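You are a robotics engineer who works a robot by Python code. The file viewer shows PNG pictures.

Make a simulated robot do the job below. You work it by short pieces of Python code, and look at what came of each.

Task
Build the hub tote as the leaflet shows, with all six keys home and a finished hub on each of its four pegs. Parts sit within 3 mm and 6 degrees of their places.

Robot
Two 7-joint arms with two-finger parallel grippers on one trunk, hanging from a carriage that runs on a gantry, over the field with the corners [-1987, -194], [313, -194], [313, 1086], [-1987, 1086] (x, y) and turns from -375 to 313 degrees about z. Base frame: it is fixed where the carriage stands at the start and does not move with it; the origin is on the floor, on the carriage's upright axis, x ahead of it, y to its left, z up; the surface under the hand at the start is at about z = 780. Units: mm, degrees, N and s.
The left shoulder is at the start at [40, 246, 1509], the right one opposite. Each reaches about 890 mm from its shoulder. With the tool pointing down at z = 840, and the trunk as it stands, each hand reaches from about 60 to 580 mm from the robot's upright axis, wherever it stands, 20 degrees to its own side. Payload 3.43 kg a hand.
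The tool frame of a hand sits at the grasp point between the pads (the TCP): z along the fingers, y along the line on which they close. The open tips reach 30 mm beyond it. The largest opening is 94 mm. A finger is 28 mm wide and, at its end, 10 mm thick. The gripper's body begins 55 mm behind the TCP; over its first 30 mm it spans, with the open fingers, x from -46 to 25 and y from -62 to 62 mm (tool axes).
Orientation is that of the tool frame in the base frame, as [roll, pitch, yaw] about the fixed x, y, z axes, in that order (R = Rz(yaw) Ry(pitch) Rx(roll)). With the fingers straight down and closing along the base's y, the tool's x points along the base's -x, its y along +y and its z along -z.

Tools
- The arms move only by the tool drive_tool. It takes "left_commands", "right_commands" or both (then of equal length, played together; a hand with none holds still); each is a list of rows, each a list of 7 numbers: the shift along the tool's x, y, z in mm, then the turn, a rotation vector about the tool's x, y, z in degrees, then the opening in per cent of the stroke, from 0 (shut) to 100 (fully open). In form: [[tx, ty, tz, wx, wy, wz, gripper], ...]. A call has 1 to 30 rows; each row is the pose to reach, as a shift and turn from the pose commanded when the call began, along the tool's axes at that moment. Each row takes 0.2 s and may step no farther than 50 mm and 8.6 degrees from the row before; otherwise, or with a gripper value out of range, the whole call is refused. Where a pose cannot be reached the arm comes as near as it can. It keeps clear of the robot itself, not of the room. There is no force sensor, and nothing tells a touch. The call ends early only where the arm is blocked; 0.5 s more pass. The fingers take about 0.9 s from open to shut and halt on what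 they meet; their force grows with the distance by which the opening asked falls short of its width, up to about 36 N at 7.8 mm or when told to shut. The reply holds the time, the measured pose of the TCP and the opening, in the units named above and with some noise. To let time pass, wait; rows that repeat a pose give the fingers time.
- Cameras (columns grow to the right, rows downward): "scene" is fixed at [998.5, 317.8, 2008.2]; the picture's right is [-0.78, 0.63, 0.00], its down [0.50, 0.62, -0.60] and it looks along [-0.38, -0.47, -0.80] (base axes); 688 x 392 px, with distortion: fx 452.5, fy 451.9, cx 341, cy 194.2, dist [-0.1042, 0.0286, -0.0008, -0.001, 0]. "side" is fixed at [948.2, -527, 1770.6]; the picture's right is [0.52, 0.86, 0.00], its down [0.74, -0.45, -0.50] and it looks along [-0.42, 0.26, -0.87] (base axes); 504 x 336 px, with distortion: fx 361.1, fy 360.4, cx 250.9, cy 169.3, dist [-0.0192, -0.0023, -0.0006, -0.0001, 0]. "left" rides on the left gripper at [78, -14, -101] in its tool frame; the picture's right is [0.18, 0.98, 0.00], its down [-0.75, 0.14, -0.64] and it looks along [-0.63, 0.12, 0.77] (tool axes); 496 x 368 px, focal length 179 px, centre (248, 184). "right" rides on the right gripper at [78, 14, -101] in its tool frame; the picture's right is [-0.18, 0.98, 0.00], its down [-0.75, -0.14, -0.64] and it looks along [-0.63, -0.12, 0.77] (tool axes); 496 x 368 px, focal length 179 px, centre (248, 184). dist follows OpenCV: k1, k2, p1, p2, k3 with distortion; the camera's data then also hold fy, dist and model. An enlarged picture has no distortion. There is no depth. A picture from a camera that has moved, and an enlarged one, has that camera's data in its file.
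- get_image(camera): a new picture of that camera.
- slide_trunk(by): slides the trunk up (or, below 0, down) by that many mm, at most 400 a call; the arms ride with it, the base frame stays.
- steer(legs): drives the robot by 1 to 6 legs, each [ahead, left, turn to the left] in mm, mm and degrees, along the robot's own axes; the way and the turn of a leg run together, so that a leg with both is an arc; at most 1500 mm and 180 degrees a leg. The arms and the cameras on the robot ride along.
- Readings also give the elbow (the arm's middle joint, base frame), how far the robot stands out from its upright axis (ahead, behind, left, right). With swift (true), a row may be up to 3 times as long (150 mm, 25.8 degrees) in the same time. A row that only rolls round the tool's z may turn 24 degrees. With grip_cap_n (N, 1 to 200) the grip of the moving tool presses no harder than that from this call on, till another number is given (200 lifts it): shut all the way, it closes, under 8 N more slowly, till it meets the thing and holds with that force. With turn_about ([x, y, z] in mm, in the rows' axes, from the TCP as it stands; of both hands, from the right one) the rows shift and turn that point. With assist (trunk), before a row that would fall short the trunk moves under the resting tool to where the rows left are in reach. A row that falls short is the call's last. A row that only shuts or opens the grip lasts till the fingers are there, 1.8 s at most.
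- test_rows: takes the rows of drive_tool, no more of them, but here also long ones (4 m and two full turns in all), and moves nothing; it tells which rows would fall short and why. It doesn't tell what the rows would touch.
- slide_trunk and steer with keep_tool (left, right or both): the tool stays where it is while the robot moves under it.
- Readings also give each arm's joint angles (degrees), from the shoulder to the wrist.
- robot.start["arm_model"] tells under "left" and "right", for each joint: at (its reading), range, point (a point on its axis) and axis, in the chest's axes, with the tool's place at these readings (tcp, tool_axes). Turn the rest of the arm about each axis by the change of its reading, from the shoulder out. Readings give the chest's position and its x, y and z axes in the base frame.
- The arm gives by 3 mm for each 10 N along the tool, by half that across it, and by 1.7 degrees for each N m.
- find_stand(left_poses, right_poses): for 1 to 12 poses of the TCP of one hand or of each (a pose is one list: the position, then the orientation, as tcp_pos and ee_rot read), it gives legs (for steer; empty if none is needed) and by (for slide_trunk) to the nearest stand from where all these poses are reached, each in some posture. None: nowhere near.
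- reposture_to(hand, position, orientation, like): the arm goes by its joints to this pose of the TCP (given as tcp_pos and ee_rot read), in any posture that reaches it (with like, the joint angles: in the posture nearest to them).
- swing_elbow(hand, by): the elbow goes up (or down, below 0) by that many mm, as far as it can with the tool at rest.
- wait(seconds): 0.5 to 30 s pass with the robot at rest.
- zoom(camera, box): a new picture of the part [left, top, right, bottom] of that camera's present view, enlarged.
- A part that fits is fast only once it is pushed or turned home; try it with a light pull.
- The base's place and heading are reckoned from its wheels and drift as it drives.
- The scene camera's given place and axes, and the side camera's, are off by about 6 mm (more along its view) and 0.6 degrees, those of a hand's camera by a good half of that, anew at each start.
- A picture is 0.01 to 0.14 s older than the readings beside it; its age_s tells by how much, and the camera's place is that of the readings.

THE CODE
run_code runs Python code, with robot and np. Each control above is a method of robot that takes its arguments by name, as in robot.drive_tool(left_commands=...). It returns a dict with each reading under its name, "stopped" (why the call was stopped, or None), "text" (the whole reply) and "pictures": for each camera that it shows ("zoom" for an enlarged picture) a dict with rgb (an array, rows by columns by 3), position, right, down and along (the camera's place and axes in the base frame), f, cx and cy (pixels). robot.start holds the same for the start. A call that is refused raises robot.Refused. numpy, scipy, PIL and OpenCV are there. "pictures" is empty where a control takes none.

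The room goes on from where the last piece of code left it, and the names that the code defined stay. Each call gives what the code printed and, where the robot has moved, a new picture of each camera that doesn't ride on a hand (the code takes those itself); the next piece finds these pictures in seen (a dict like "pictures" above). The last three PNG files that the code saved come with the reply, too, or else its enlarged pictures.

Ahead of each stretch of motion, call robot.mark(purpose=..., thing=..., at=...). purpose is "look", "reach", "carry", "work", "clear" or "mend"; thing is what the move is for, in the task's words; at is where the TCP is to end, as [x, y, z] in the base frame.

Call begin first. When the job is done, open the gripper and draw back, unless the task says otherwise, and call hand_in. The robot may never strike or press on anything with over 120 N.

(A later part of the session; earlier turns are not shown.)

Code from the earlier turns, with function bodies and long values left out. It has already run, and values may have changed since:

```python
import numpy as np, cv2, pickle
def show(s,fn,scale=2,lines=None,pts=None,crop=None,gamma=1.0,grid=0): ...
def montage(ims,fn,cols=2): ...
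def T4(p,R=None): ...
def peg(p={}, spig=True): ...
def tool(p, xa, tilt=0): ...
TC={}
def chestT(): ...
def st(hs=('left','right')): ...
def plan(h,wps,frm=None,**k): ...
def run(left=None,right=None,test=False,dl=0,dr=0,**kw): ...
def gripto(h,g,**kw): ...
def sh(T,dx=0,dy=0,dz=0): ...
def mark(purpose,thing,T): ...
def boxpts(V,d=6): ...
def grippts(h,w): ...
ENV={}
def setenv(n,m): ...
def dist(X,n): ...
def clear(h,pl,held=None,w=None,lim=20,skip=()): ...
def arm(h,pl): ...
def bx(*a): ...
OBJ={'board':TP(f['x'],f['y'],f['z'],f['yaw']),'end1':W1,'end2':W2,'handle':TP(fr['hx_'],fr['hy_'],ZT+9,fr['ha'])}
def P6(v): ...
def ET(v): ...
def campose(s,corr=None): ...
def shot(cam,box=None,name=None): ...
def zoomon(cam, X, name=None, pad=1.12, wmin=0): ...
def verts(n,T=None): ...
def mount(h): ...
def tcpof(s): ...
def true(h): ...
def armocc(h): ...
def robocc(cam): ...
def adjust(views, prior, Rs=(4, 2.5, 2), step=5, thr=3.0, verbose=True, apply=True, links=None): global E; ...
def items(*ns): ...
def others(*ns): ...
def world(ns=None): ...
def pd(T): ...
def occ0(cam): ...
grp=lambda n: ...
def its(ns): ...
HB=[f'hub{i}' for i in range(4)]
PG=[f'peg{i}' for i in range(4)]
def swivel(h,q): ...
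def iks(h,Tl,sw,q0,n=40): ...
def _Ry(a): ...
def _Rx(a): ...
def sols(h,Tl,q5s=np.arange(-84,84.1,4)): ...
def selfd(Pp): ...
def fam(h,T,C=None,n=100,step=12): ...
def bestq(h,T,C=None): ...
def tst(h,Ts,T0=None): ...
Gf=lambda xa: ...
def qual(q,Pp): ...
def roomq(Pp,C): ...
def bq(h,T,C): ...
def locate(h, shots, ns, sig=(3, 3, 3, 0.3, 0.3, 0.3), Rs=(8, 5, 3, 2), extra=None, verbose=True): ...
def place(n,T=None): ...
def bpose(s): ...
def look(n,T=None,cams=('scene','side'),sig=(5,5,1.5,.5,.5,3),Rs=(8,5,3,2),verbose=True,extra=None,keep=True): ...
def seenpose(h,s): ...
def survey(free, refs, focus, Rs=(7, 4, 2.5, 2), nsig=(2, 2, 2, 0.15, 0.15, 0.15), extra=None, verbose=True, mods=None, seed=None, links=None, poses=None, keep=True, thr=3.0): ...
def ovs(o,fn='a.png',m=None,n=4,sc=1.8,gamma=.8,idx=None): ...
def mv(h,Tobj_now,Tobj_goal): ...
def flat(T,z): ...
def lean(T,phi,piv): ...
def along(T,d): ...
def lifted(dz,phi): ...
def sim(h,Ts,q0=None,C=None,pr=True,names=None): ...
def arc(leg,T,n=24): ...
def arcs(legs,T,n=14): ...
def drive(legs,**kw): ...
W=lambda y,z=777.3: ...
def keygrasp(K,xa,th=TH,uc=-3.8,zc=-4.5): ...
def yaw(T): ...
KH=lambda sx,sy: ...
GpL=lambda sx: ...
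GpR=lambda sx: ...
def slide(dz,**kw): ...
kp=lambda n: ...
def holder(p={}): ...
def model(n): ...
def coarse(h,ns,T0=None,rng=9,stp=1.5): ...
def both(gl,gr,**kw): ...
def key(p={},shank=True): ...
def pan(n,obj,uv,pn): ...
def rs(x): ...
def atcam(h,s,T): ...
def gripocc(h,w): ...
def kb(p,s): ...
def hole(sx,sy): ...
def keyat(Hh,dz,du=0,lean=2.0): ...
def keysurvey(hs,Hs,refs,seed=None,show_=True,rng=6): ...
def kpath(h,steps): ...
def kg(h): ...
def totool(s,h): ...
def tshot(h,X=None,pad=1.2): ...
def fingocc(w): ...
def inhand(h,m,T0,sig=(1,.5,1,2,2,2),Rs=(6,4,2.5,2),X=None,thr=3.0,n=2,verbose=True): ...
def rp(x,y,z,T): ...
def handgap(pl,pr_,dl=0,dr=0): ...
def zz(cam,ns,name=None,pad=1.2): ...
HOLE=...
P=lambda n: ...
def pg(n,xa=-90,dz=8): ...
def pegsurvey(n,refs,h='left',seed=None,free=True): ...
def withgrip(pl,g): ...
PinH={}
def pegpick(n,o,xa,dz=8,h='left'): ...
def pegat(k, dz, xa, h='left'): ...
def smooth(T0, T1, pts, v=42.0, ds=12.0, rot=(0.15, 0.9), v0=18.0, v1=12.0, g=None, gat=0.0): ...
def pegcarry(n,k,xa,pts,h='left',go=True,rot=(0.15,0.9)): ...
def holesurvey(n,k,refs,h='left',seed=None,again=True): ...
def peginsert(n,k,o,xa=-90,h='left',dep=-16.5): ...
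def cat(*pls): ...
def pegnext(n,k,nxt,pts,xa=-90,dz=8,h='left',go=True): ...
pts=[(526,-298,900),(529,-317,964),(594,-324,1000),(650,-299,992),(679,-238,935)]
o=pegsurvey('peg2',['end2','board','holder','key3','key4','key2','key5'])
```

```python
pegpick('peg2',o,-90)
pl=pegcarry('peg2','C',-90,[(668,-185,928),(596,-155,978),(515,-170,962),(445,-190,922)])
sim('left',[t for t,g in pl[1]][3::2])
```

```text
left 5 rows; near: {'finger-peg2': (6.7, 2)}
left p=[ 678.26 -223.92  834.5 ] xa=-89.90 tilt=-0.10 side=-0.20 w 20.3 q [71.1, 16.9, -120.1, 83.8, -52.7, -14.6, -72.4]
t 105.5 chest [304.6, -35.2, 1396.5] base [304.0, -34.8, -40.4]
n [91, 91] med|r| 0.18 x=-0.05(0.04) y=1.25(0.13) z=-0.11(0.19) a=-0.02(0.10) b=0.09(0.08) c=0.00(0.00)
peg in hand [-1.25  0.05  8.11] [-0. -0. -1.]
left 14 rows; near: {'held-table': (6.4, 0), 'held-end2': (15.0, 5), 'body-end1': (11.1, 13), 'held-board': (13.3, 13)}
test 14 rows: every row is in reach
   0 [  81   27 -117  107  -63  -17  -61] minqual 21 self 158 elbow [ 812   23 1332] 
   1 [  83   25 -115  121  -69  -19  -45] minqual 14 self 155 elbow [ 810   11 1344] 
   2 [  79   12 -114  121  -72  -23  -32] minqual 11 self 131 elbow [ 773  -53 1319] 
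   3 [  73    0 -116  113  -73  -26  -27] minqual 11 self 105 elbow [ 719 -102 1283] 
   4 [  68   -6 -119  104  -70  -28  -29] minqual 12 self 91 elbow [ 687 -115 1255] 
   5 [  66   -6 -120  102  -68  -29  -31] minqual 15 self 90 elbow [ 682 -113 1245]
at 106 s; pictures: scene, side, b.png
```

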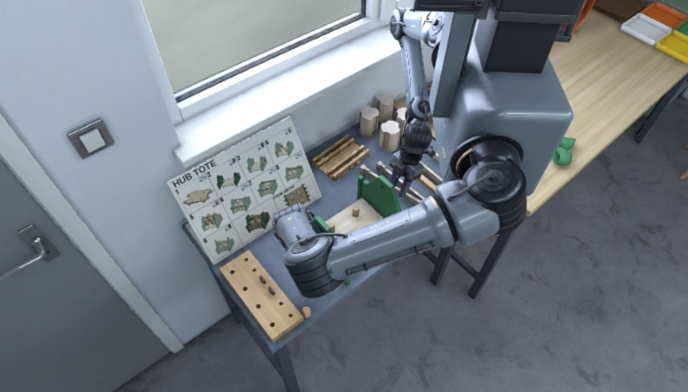

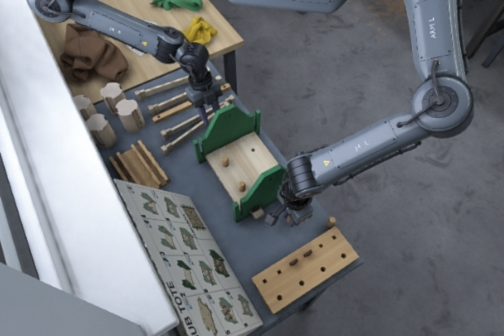

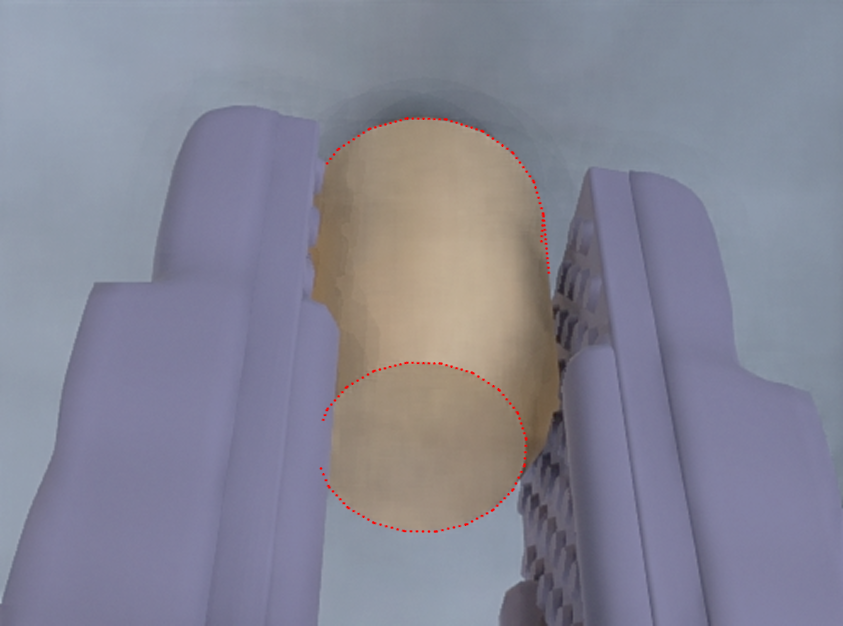

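```python
def pegcarry(n,k,xa,pts,h='left',rot=(0.15,0.9),off=(0,0,0)):
    Hv=sh(pegat(k,11,xa),*off); pl=plan(h,smooth(TC[h],Hv,[TC[h][:3,3]+[0,0,25]]+pts+[Hv[:3,3]+[0,0,20]],rot=rot),sm=1.2)
    clear(h,pl,held=peg().tf(PinH[h]),w=21,skip=(n,),lim=15); run(**{h:pl},test=True); return pl
pl=pegcarry('peg2','C',-90,[(668,-183,930),(596,-153,982),(515,-170,965),(447,-190,924)],off=(2,0,2))
mark('carry','peg',pl[1][-1][0]); run(left=pl); st(['left'])
o=holesurvey('peg2','C',['board','end1','end2','peg1','peg0'])
```

```text
left 14 rows; near: {'held-table': (6.5, 0), 'body-end1': (13.1, 12)}
test 14 rows: every row is in reach
left p=[ 425.56 -196.7   879.7 ] xa=-89.90 tilt=-0.10 side=-0.20 w 20.3 q [68.0, -7.1, -121.8, 102.4, -66.2, -27.5, -29.6]
t 108.7 chest [304.3, -35.1, 1394.1] base [304.0, -34.8, -40.4]
n [92, 92] med|r| 0.14 x=-0.03(0.03) y=0.13(0.11) z=-0.18(0.16) a=-0.06(0.09) b=-0.02(0.07) c=0.00(0.00)
left coarse (np.float64(11.601259791154959), array([-3.,  0., -3.]))
left seen p=[ 426.24 -195.86  876.06] xa=-90.05 tilt=-0.09 side=-0.19 minus commanded [-2.81 -0.3  -3.23] [-0.11 -0.1  -0.05]
peg tip minus hole [-0.73 -0.32  9.6 ] up [-0.12  0.17]
at 109 s; pictures: scene, side, a.png
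```

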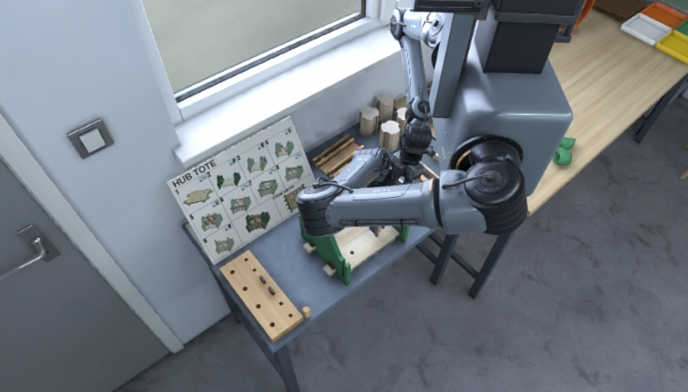

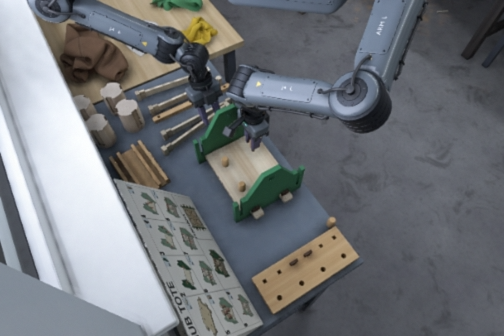

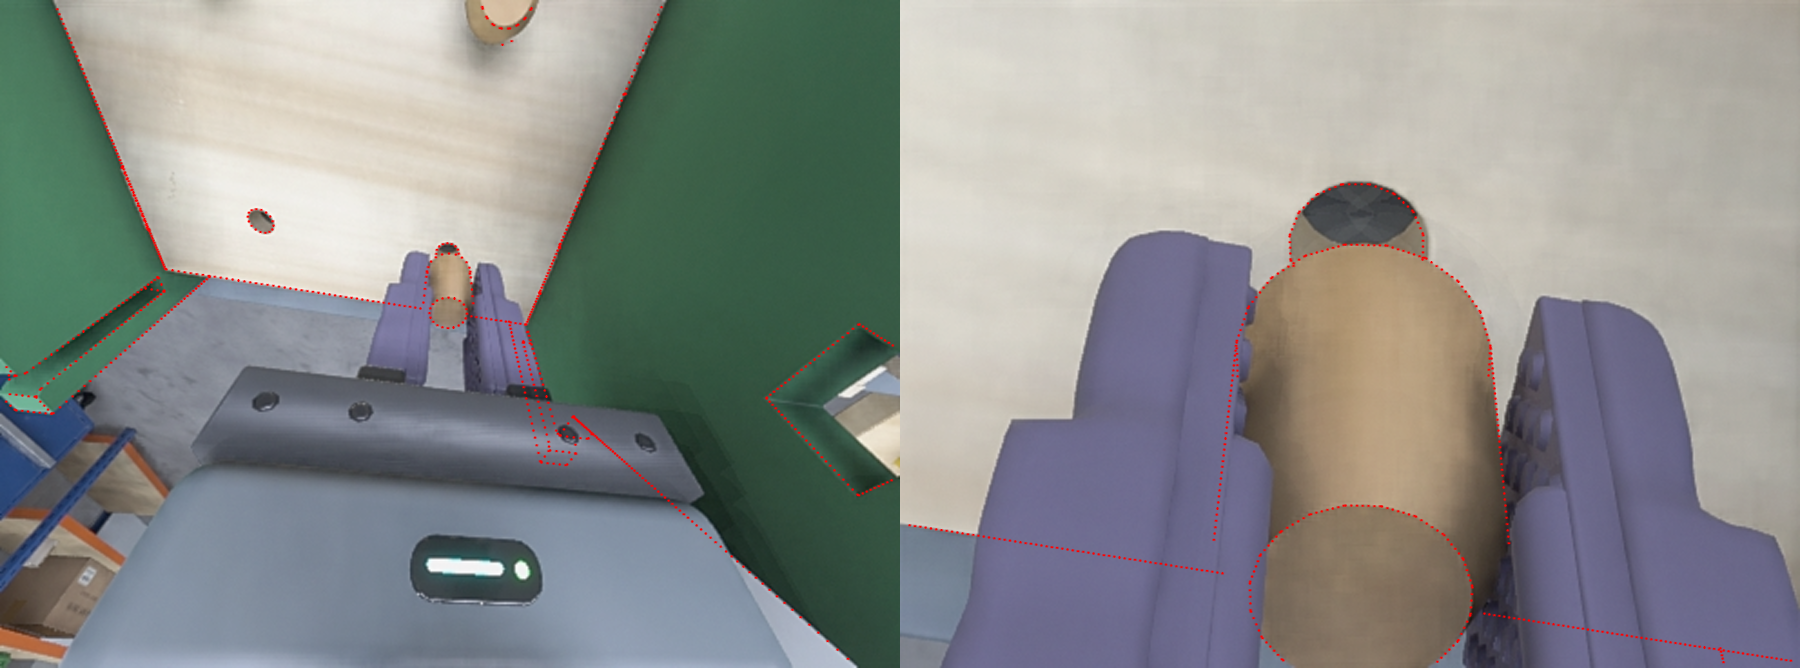

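```python
o=peginsert('peg2','C',o,dep=-16)
pts=[(427,-194,894),(480,-170,932),(594,-135,957),(715,-131,930)]
pl=pegnext('peg2','C','peg3',pts,dz=12.5,go=False)
```

```text
left p=[ 426.86 -195.2   855.9 ] xa=-89.90 tilt=-0.10 side=-0.20 w 20.3 q [65.8, -7.2, -124.0, 98.8, -63.1, -28.5, -33.0]
t 110.4 chest [304.4, -35.1, 1394.2] base [304.0, -34.8, -40.4]
n [90, 91] med|r| 0.16 x=-0.00(0.04) y=0.07(0.11) z=-0.09(0.16) a=-0.00(0.09) b=0.06(0.08) c=0.00(0.00)
left seen p=[ 427.48 -194.84  852.51] xa=-90.08 tilt=-0.31 side=0.00 minus commanded [0.39 0.87 2.05] [-0.39  0.07 -0.08]
peg tip minus hole [  0.28   0.55 -14.05] up [0.13 0.4 ]
left 14 rows; near: {'finger-board': (14.8, 0), 'finger-peg2': (6.1, 1), 'body-end1': (11.1, 0)}
test 14 rows: every row is in reach
at 110 s; pictures: scene, side, a.png
```

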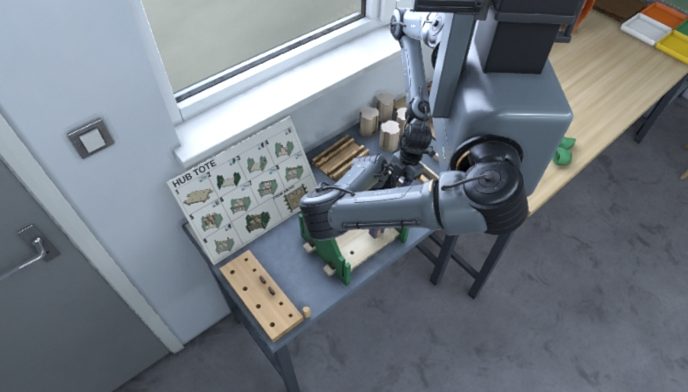

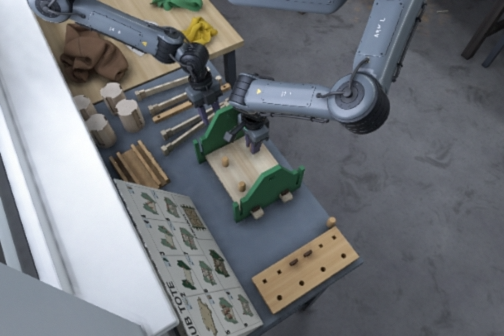

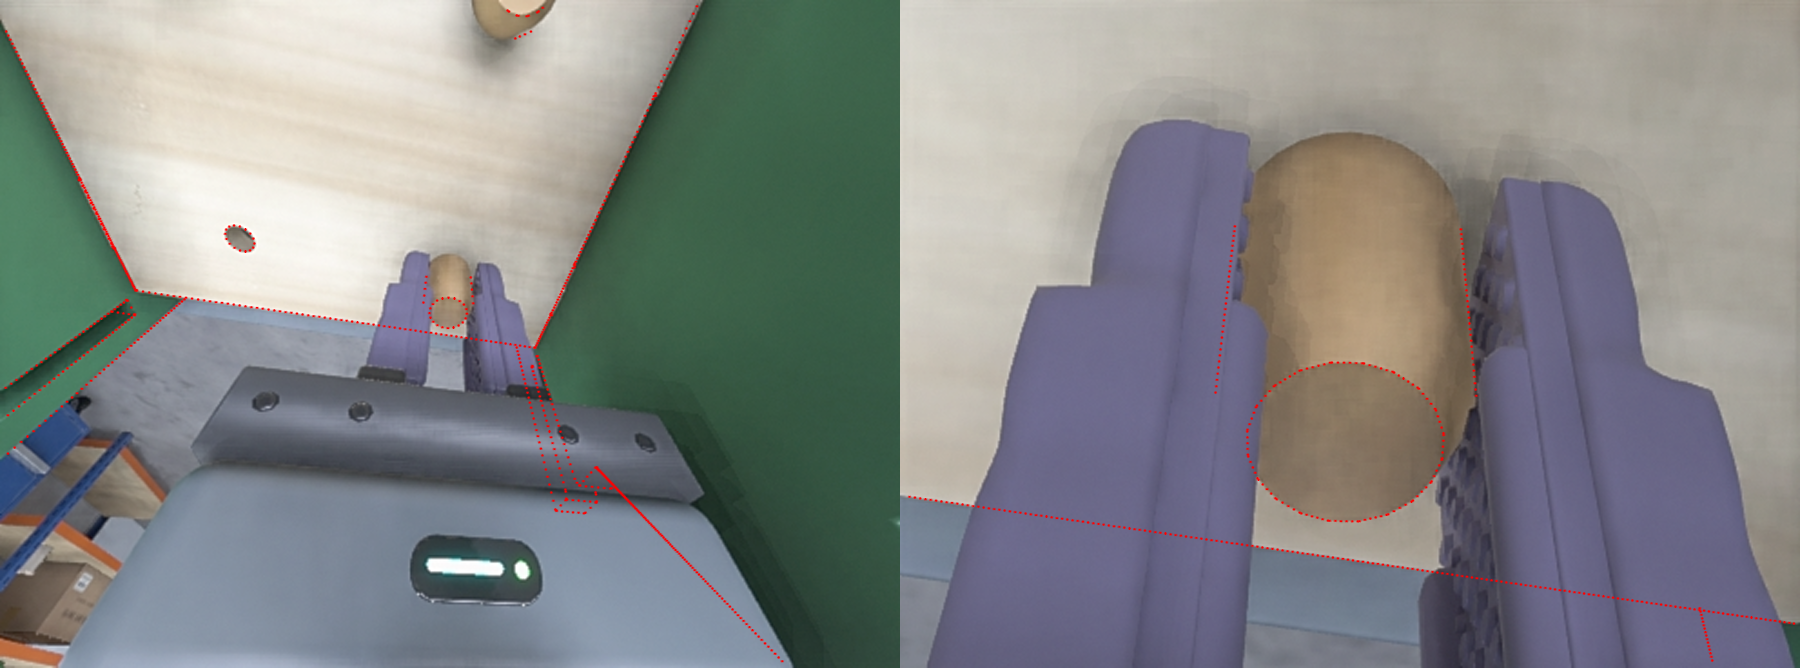

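```python
pl=pegnext('peg2','C','peg3',pts,dz=12.5)
o=pegsurvey('peg3',['end2','board','holder','key3','key5']); ovs(o)
```

```text
left 14 rows; near: {'finger-board': (14.8, 0), 'finger-peg2': (6.1, 1), 'body-end1': (11.1, 0)}
test 14 rows: every row is in reach
left p=[ 747.97 -131.62  881.8 ] xa=-89.90 tilt=-0.10 side=-0.10 w 36.4 q [80.3, 35.9, -124.3, 99.8, -51.4, -14.3, -78.1]
t 114.4 chest [304.3, -35.5, 1391.6] base [304.0, -34.8, -40.4]
left coarse (np.float64(13.032624226894223), array([1.5, 0. , 3. ]))
peg3 [ 749.56 -131.23  824.1 ] yaw=0.00 up=[0. 0.]
left seen p=[ 750.8  -131.31  879.55] xa=-89.88 tilt=-0.12 side=0.00 minus commanded [ 1.96 -0.    2.95] [-0.12  0.    0.12]
at 114 s; pictures: scene, side, a.png
```

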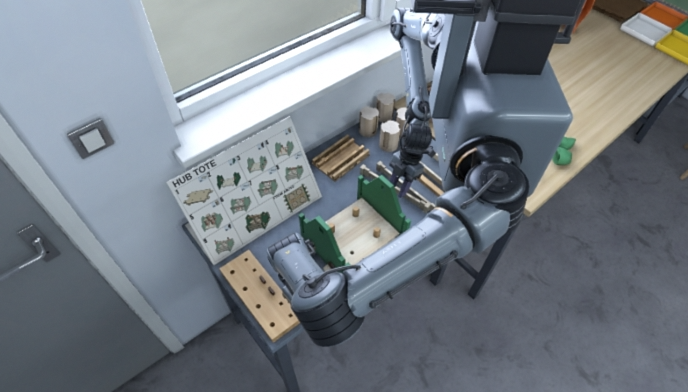

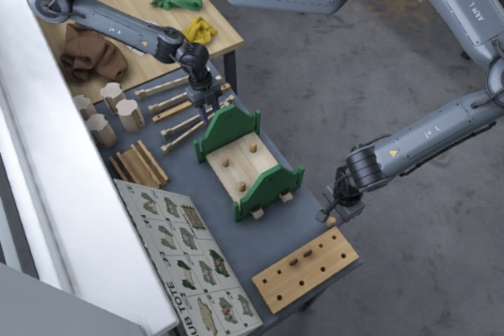

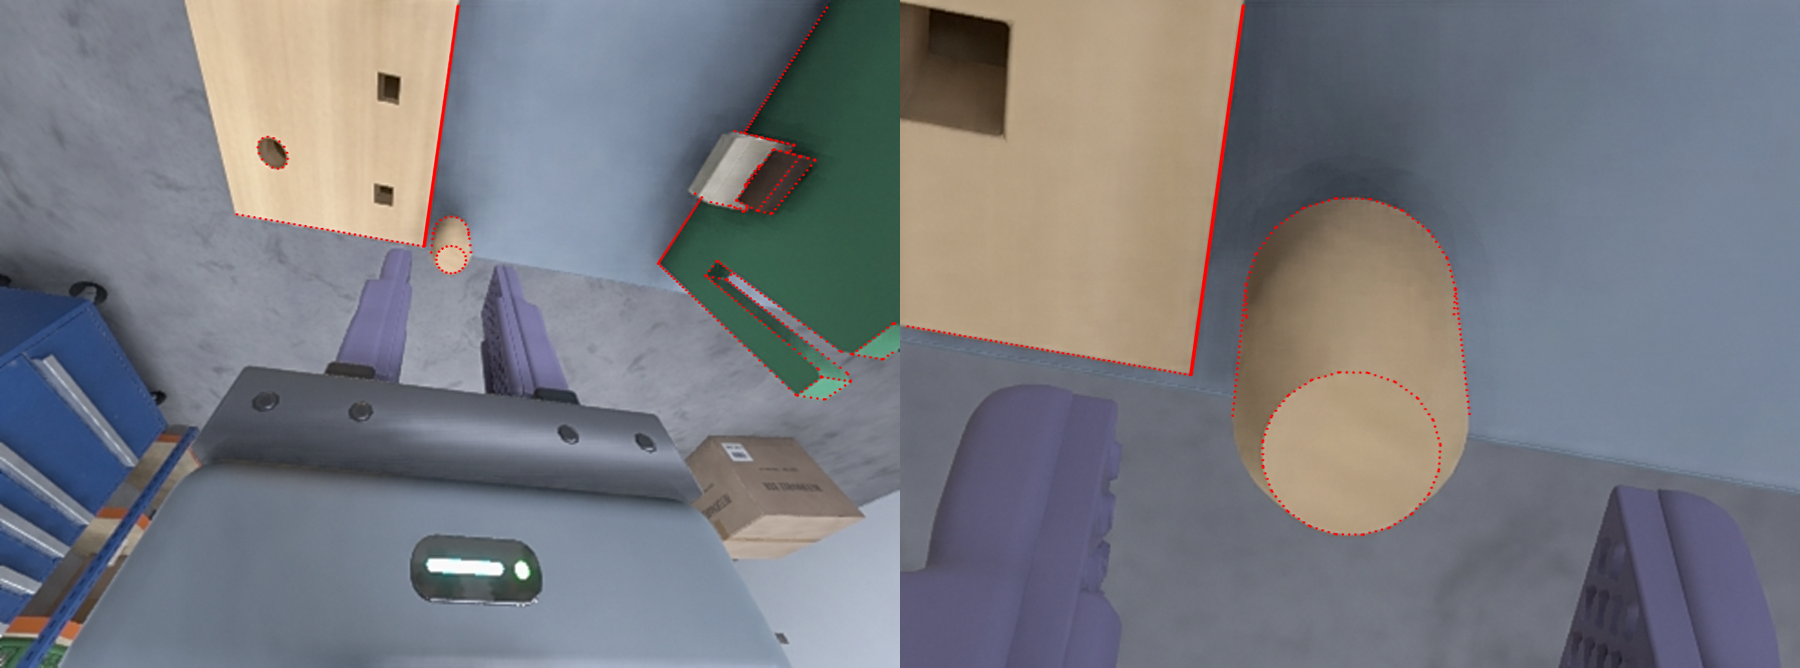

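```python
pegpick('peg3',o,-90,dz=12.5)
pl=pegcarry('peg3','D',-90,[(705,-134,935),(596,-148,984),(530,-166,960),(524,-190,922)])
```

```text
left 5 rows; near: {'finger-peg3': (7.1, 3), 'finger-holder': (3.9, 4)}
left p=[ 747.87 -132.02  838.8 ] xa=-89.90 tilt=-0.00 side=-0.10 w 20.6 q [75.5, 32.6, -126.1, 92.8, -46.4, -14.3, -80.9]
t 116.6 chest [303.9, -34.5, 1395.3] base [304.0, -34.8, -40.4]
n [92, 92] med|r| 0.15 x=-0.04(0.04) y=0.82(0.13) z=0.39(0.19) a=-0.02(0.10) b=0.16(0.08) c=-0.00(0.00)
peg in hand [-0.82  0.04 12.11] [-0. -0. -1.]
left 13 rows; near: {'finger-holder': (9.2, 0), 'held-table': (7.2, 0), 'held-holder': (4.6, 0), 'body-end2': (11.4, 12), 'held-board': (13.3, 12)}
test 13 rows: every row is in reach
at 117 s; pictures: scene, side, b.png
```

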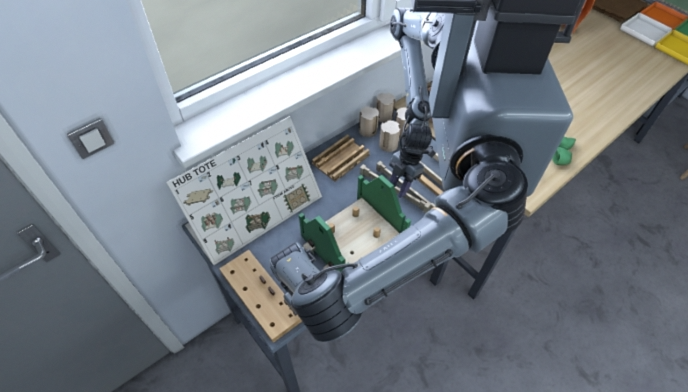

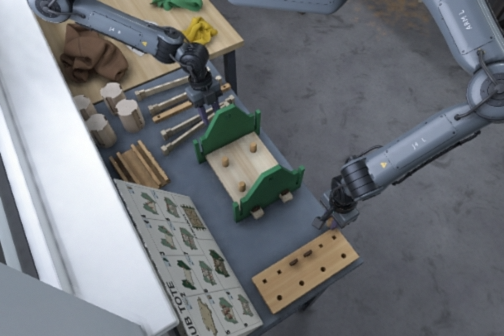

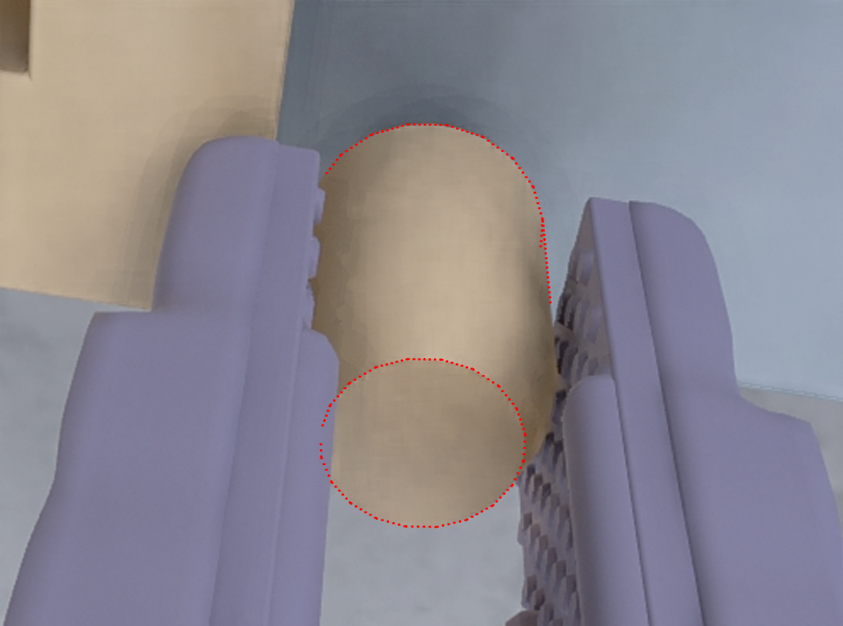

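```python
mark('carry','peg',pl[1][-1][0]); run(left=pl); st(['left'])
o=holesurvey('peg3','D',['board','end1','end2','peg2','peg0'])
```

```text
left p=[ 524.76 -196.11  881.9 ] xa=-89.90 tilt=-0.00 side=-0.10 w 20.6 q [73.4, 6.6, -121.7, 104.7, -61.1, -24.3, -43.0]
t 119.7 chest [303.9, -34.5, 1395.3] base [304.0, -34.8, -40.4]
n [92, 91] med|r| 0.16 x=-0.03(0.04) y=0.14(0.12) z=-0.19(0.17) a=-0.03(0.10) b=-0.01(0.08) c=0.00(0.00)
left coarse (np.float64(12.03953913542574), array([-1.5,  0. , -3. ]))
left seen p=[ 525.91 -196.32  878.86] xa=-90.13 tilt=-0.15 side=-0.20 minus commanded [-1.1  -0.35 -2.43] [-0.17 -0.03 -0.13]
peg tip minus hole [-1.09 -0.42  8.38] up [-0.05  0.2 ]
at 120 s; pictures: scene, side, a.png
```

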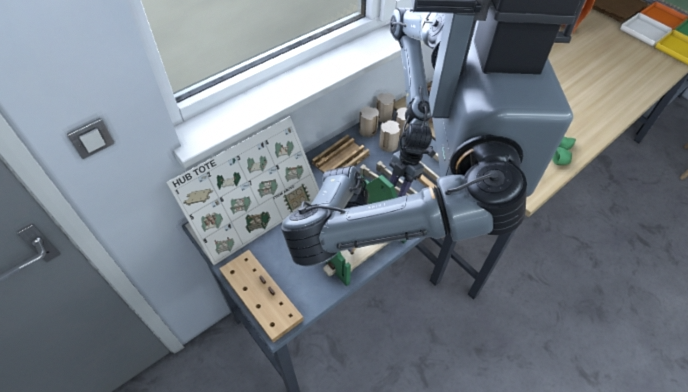

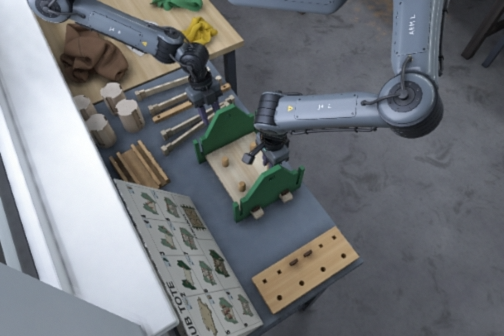

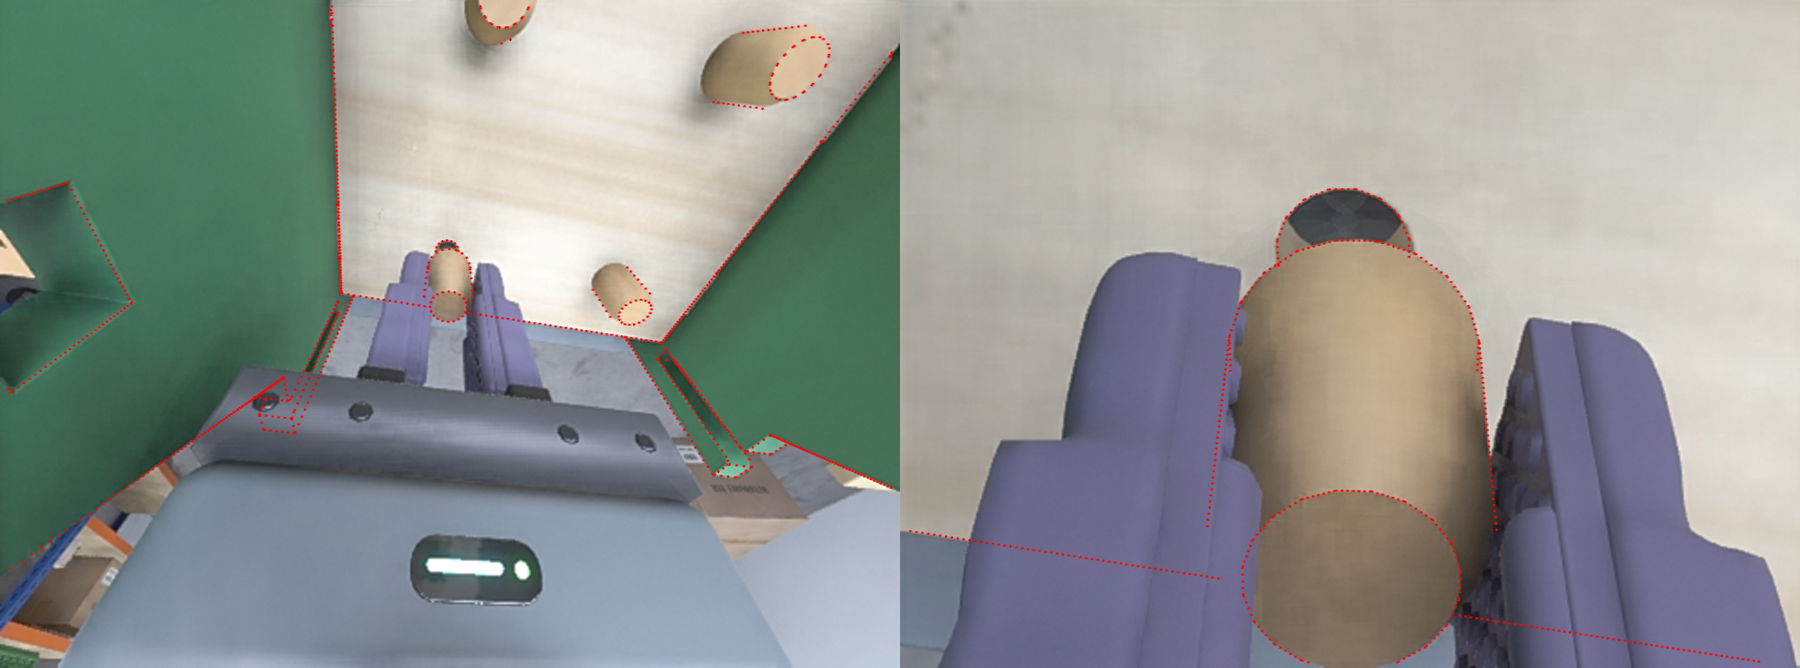

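```python
o=peginsert('peg3','D',o,dep=-16)
mark('clear','peg',TC['left']); gripto('left',36)
PK={'A':'peg1','B':'peg0','C':'peg2','D':'peg3'}
for k,n in PK.items(): place(n,T4(HOLE[k][:3,3]+[0,0,33.8]))
o=survey({n:(1,1,1,0,0,0) for n in PG},['board','end1','end2'],{'left':[None,verts('peg3'),verts('peg2')],'side':[np.concatenate([verts(n) for n in PG+['board']])]},nsig=(1.5,1.5,1.5,.2,.2,.3),Rs=(4,3,2.5,2),seed={'left':TC['left']},verbose=False)
for k,n in PK.items(): print(k,P(n)-HOLE[k][:3,3])
ovs(o); TC['left']=o['left']
```

```text
left p=[ 526.06 -195.01  859.3 ] xa=-90.01 tilt=0.40 side=-0.40 w 20.6 q [71.0, 5.8, -123.2, 101.0, -59.0, -24.9, -45.6]
t 121.1 chest [304.1, -34.4, 1395.5] base [304.0, -34.8, -40.4]
n [86, 86] med|r| 0.16 x=0.01(0.04) y=0.11(0.12) z=-0.06(0.17) a=-0.16(0.10) b=0.06(0.09) c=0.00(0.00)
left seen p=[ 526.44 -195.56  856.46] xa=-90.13 tilt=0.22 side=-0.44 minus commanded [-0.62  0.56  1.98] [ 0.16 -0.29 -0.13]
peg tip minus hole [ -0.36   0.7  -14.08] up [-0.23  0.  ]
peg0 [ 526.73 -294.96  844.55] yaw=0.00 up=[0. 0.]
peg1 [ 426.42 -294.72  844.45] yaw=0.00 up=[0. 0.]
peg2 [ 427.21 -194.24  844.67] yaw=0.00 up=[0. 0.]
peg3 [ 526.8  -194.65  844.19] yaw=0.00 up=[0. 0.]
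left seen p=[ 526.62 -195.64  853.85] xa=-90.19 tilt=0.45 side=-0.21 minus commanded [-0.44  0.48 -0.62] [ 0.39 -0.06 -0.19]
A [ 0.24 -0.41 33.58]
B [ 0.55  0.18 33.67]
C [ 0.19  0.07 33.79]
D [-0.22  0.5  33.32]
at 122 s; pictures: scene, side, a.png
```

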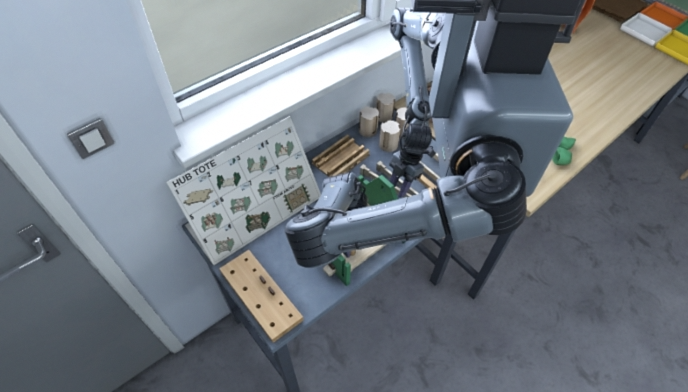

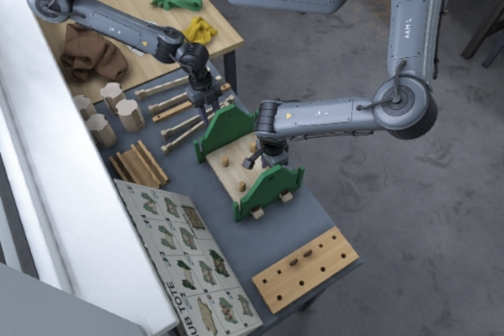

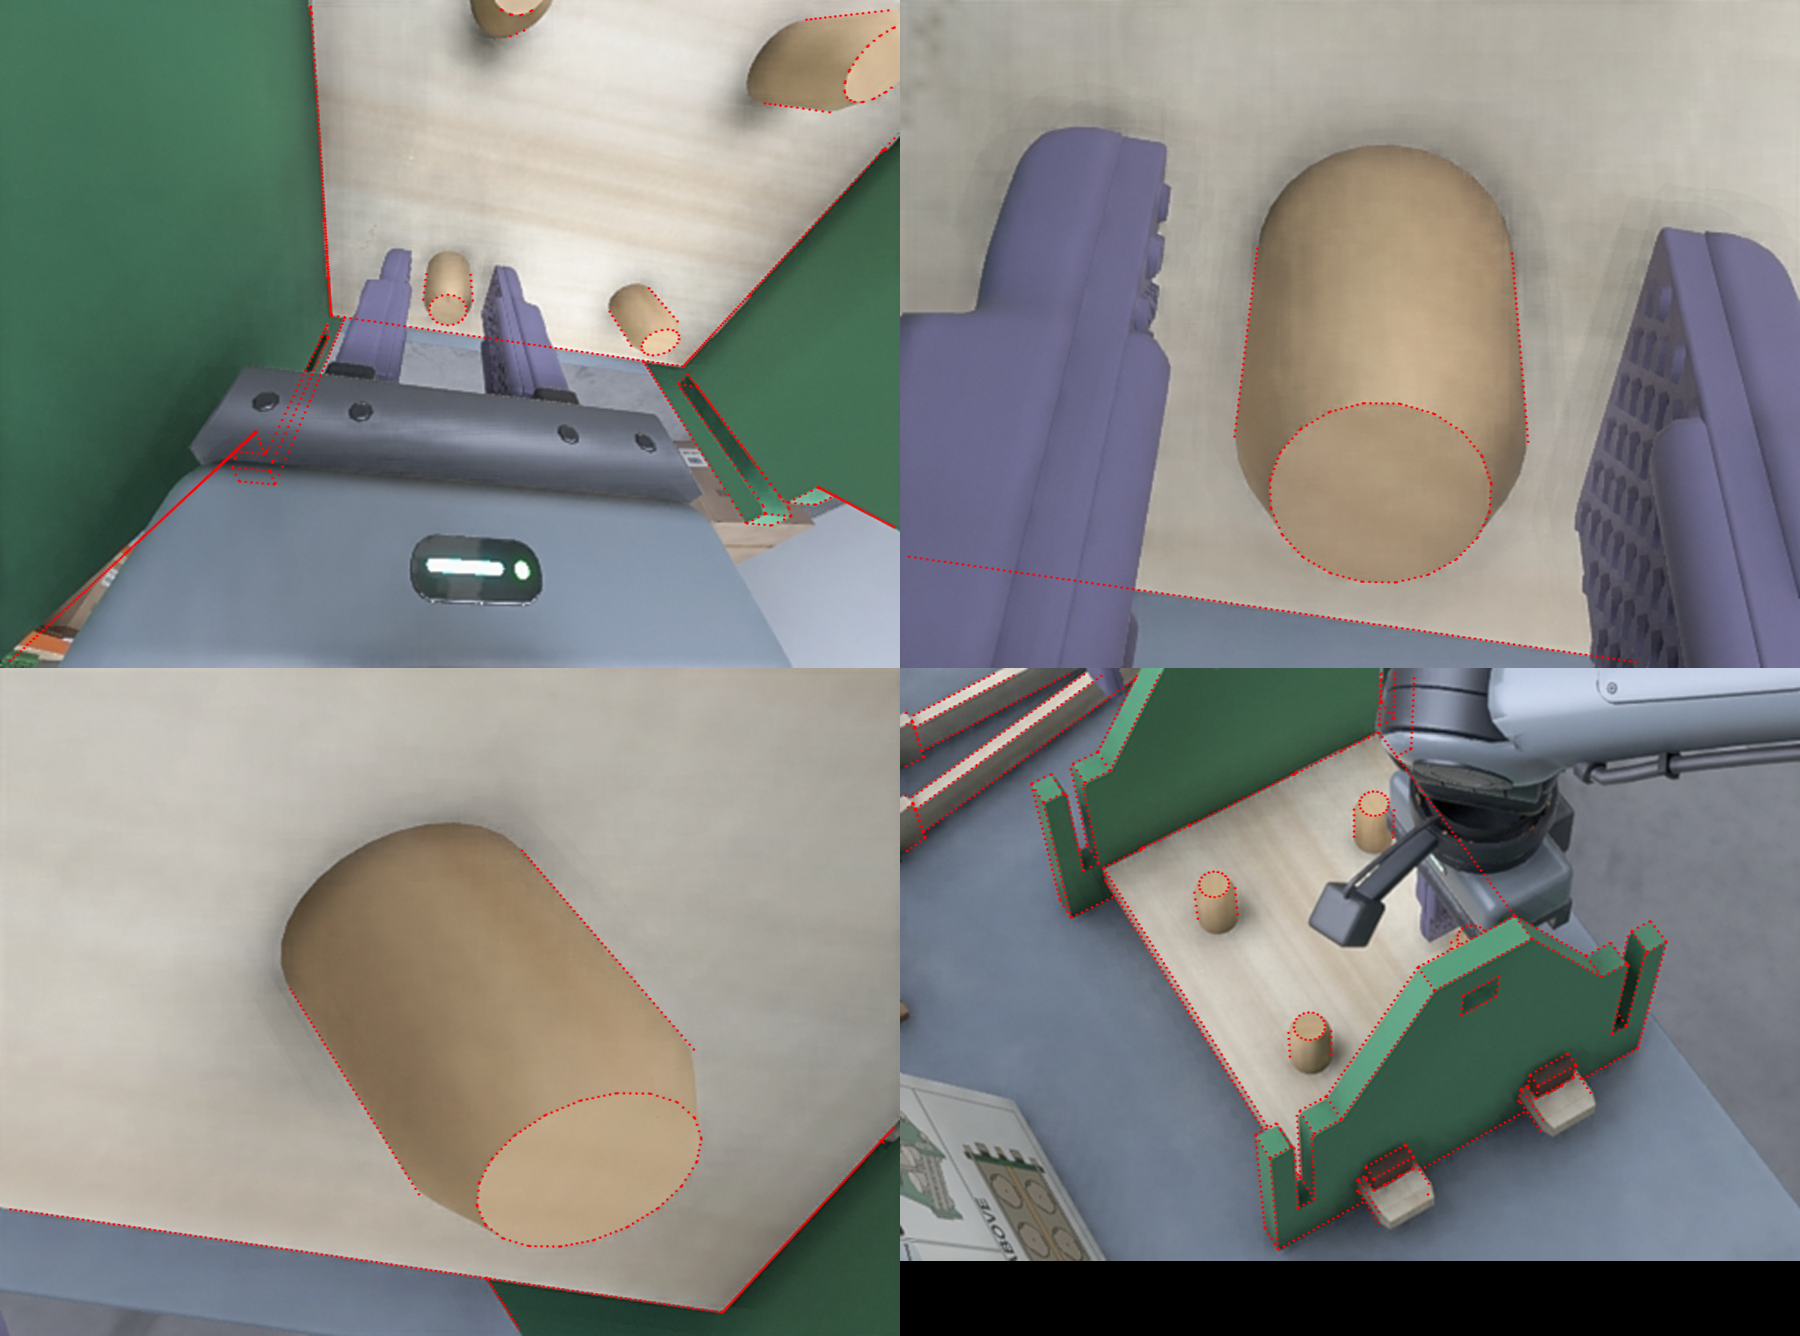

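```python
for n in HB: print(n,pd(OBJ[n]))
def hubgrasp(T,xa,tilt=0,dep=12.5):
    # the pad's middle (17.5 beyond the TCP) lies on the axis, dep under the top
    G=tool([0,0,0],xa,tilt); G[:3,3]=T[:3,3]+[0,0,-dep]-G[:3,:3]@[0,0,17.5]; return G
HP=[('hub0','C',144.2,0),('hub1','A',204,0),('hub3','D',89.4,21),('hub2','B',116.25,28)]
def hubseq():
    seq=[];nm=[]
    for n,k,xa,tl in HP:
        G=hubgrasp(OBJ[n],xa,tl); Pq=hubgrasp(T4(HOLE[k][:3,3]+[0,0,94.6]),180,tl)
        via=rp(330,-425,Pq[2,3]+52,Pq)
        seq+=[sh(G,0,15 if tl else 0,42),G,sh(G,0,30 if tl else 0,45),via,sh(Pq,0,0,48),Pq,sh(Pq,0,0,48),via]; nm+=[n+'pre',n,'lift','via','hov',k,'up','via']
    return seq,nm
seq,nm=hubseq()
for dz in(130,):
    print(dz); sim('right',[sh(TC['right'],0,0,dz)]+seq,C=sh(chestT(),0,0,dz),names=['start']+nm)
```

```text
hub0 [ 109.31 -474.95  871.42] yaw=24.19 up=[0. 0.]
hub1 [  17.17 -491.73  871.42] yaw=84.01 up=[0. 0.]
hub2 [  14.24 -600.31  871.42] yaw=-3.75 up=[0. 0.]
hub3 [ 118.   -580.2   871.42] yaw=89.36 up=[0. 0.]
130
   start [  30   64 -116  133   12  -57   48] minqual 10 self 134 elbow [  41 -518 1369] 
   hub0pre [  34   80 -110  104  -15  -22   95] minqual 11 self 227 elbow [  -7 -523 1446] 
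   hub0 [  32   73 -111   95  -12  -20   96] minqual 17 self 222 elbow [  13 -523 1411] 
   lift [  35   80 -110  104  -16  -22   95] minqual 17 self 227 elbow [  -9 -523 1448] 
   via [  50   57 -103  110  -50  -34   92] minqual 32 self 203 elbow [ 118 -552 1387] 
   hov [  43   19 -101  103  -73  -50  131] minqual 11 self 129 elbow [ 290 -449 1278] 
   C [  40   18 -105   95  -60  -49  119] minqual 15 self 128 elbow [ 283 -441 1268] 
   up [  42   19 -101  103  -73  -50  131] minqual 11 self 130 elbow [ 288 -449 1276] 
   via [  50   58 -102  110  -50  -34   92] minqual 12 self 203 elbow [ 117 -551 1386] 
   hub1pre [  34   85 -120   98   -4  -12   29] minqual 27 self 230 elbow [ -27 -514 1467] 
   hub1 [  31   77 -121   89   -1  -10   32] minqual 15 self 225 elbow [  -5 -518 1427] 
   lift [  34   85 -120   98   -5  -12   29] minqual 15 self 230 elbow [ -29 -514 1470] 
   via [  50   57 -102  110  -50  -34   92] minqual 28 self 203 elbow [ 117 -552 1386] 
   hov [  48   32 -100  105  -65  -42  116] minqual 19 self 158 elbow [ 245 -506 1317] 
   A [  45   30 -103   96  -55  -42  107] minqual 22 self 154 elbow [ 244 -493 1301] 
   up [  48   32 -100  105  -65  -42  116] minqual 19 self 158 elbow [ 244 -506 1316] 
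   via [  50   58 -102  110  -50  -34   91] minqual 20 self 203 elbow [ 117 -551 1386] 
   hub3pre [  27   78 -104  100   -1  -37  142] minqual 30 self 226 elbow [  -7 -519 1434] 
   hub3 [  26   71 -104   89    0  -33  143] minqual 9 self 220 elbow [  13 -518 1399] 
   lift [  27   78 -104  102    1  -40  141] minqual 9 self 226 elbow [  -9 -518 1434] 
   via [  42   69 -108  114   -9  -29   64] minqual 30 self 218 elbow [  48 -540 1407] 
   hov [ 35  24 -97 103 -29 -59  87] minqual 28 self 141 elbow [ 241 -451 1261] 
   D [  36   22 -103   94  -19  -54   82] minqual 42 self 135 elbow [ 253 -441 1257] 
   up [ 35  24 -97 103 -29 -59  87] minqual 41 self 141 elbow [ 242 -451 1261] 
   via [  43   69 -109  114   -8  -29   64] minqual 28 self 218 elbow [  50 -541 1408] 
   hub2pre [  19   79 -117   86   34  -18  112] minqual 25 self 227 elbow [ -27 -506 1436] 
   hub2 [  17   72 -117   74   33  -16  118] minqual 18 self 221 elbow [  -9 -501 1394] 
   lift [  18   80 -118   88   36  -19  111] minqual 18 self 227 elbow [ -28 -505 1437] 
   via [  41   70 -111  113    4  -24   58] minqual 28 self 219 elbow [  39 -536 1408] 
   hov [  42   37 -102  105  -12  -46   75] minqual 30 self 169 elbow [ 199 -506 1306] 
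   B [  39   34 -105   95   -6  -41   72] minqual 41 self 161 elbow [ 209 -489 1289] 
   up [  42   37 -102  105  -12  -46   75] minqual 39 self 169 elbow [ 198 -506 1306] 
   via [  41   70 -112  113    4  -24   58] minqual 30 self 219 elbow [  40 -537 1409]
at 122 s; pictures: none, as the robot has not moved
```

```python
z=[zoomon('scene',[[-150,-650,1050],[500,-650,1050],[-150,-650,1500],[500,-650,1500]],'w1',pad=1.1), shot('side')]
L=[[[x,-655,1080],[x,-655,1600]] for x in(-100,0,100,200,300,400)]+[[[-200,-655,zz_],[500,-655,zz_]] for zz_ in(1080,1300,1400,1500)]
montage([show(z[0],None,1.5,lines=L),show(z[1],None,1.7,lines=L)],'a.png')
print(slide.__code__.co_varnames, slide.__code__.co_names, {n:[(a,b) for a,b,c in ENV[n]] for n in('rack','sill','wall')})
```

```text
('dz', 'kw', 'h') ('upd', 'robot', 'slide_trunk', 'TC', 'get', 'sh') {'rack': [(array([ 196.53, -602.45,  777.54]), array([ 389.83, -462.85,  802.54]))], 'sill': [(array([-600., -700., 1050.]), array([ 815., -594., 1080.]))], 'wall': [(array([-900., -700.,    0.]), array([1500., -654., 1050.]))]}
at 122 s; pictures: none, as the robot has not moved
```

View /workdir/runs/start0/a.png

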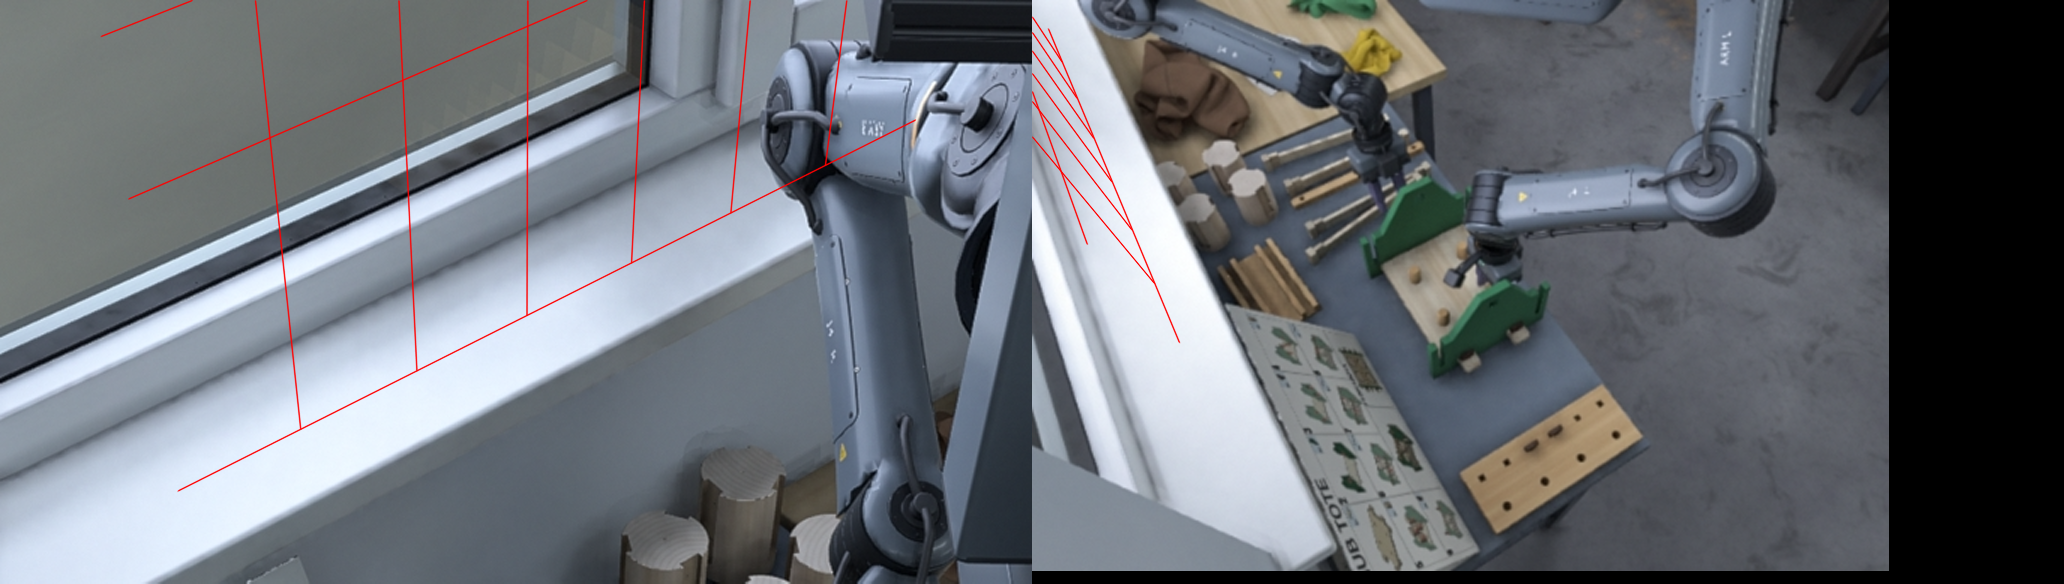

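```python
L1=sh(TC['left'],0,0,130); R1=sh(TC['right'],0,0,130)
G=hubgrasp(OBJ['hub0'],144.2); Gp=sh(G,0,0,42)
pl=plan('left',smooth(L1,tool([745,-135,985],-80,0),[(535,-170,995),(594,-145,1000)],v=30),frm=L1,sm=1.5)
pr_=plan('right',smooth(R1,Gp,[(170,-400,985),(115,-468,945)],rot=(0,.85),g=88),frm=R1,sm=1.2)
clear('left',plan('left',[L1]),lim=14); clear('left',pl,lim=20); clear('right',pr_,lim=25); clear('right',plan('right',[G],frm=Gp),w=88,lim=25)
mark('clear','peg',L1); slide(130)
run(pl,pr_,test=True)
mark('reach','hub',Gp); run(pl,pr_); st()
def hubsurvey(n,refs,h='right',seed=None,rng=7.5):
    sd=coarse(h,refs+[n],rng=rng) if seed is None else seed
    o=survey({n:(1,1,0,0,0,2)},refs,{h:[None,verts(n)]},nsig=(1.5,1.5,1.5,.2,.2,.3),Rs=(4,3,2.5,2),seed={h:sd},verbose=False)
    ovs(o); return o
o=hubsurvey('hub0',['hub1','hub2','hub3','rail1','rail2','handle','rail3','rail0'])
```

```text
left 5 rows; near: {'finger-peg3': (7.1, 0), 'body-end2': (11.9, 0)}
left 11 rows; near: {}
right 11 rows; near: {'finger-hub0': (17.0, 10), 'finger-hub1': (19.0, 10)}
right 3 rows; near: {'finger-hub0': (9.4, 0), 'finger-hub1': (17.7, 2), 'finger-hub3': (24.9, 2)}
test 11 rows: every row is in reach
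left p=[ 744.87 -133.12  988.6 ] xa=-79.70 tilt=-0.10 side=0.10 w 36.2 q [76.7, 34.1, -124.2, 95.8, -49.2, -14.7, -69.6]
right p=[ 110.64 -474.97  917.5 ] xa=144.60 tilt=0.20 side=0.50 w 87.6 q [32.9, 79.9, -108.8, 103.5, -15.2, -21.1, 94.0]
t 126.6 chest [304.1, -34.1, 1525.5] base [304.0, -34.8, -40.4]
right coarse (np.float64(12.54485172137339), array([ 1.5,  0. , -4.5]))
hub0 [ 109.14 -474.69  871.42] yaw=23.91 up=[0. 0.]
right seen p=[ 110.27 -475.76  914.35] xa=144.68 tilt=0.17 side=0.45 minus commanded [ 0.96 -0.81 -4.07] [ 0.27 -0.4   0.48]
at 127 s; pictures: scene, side, a.png
```

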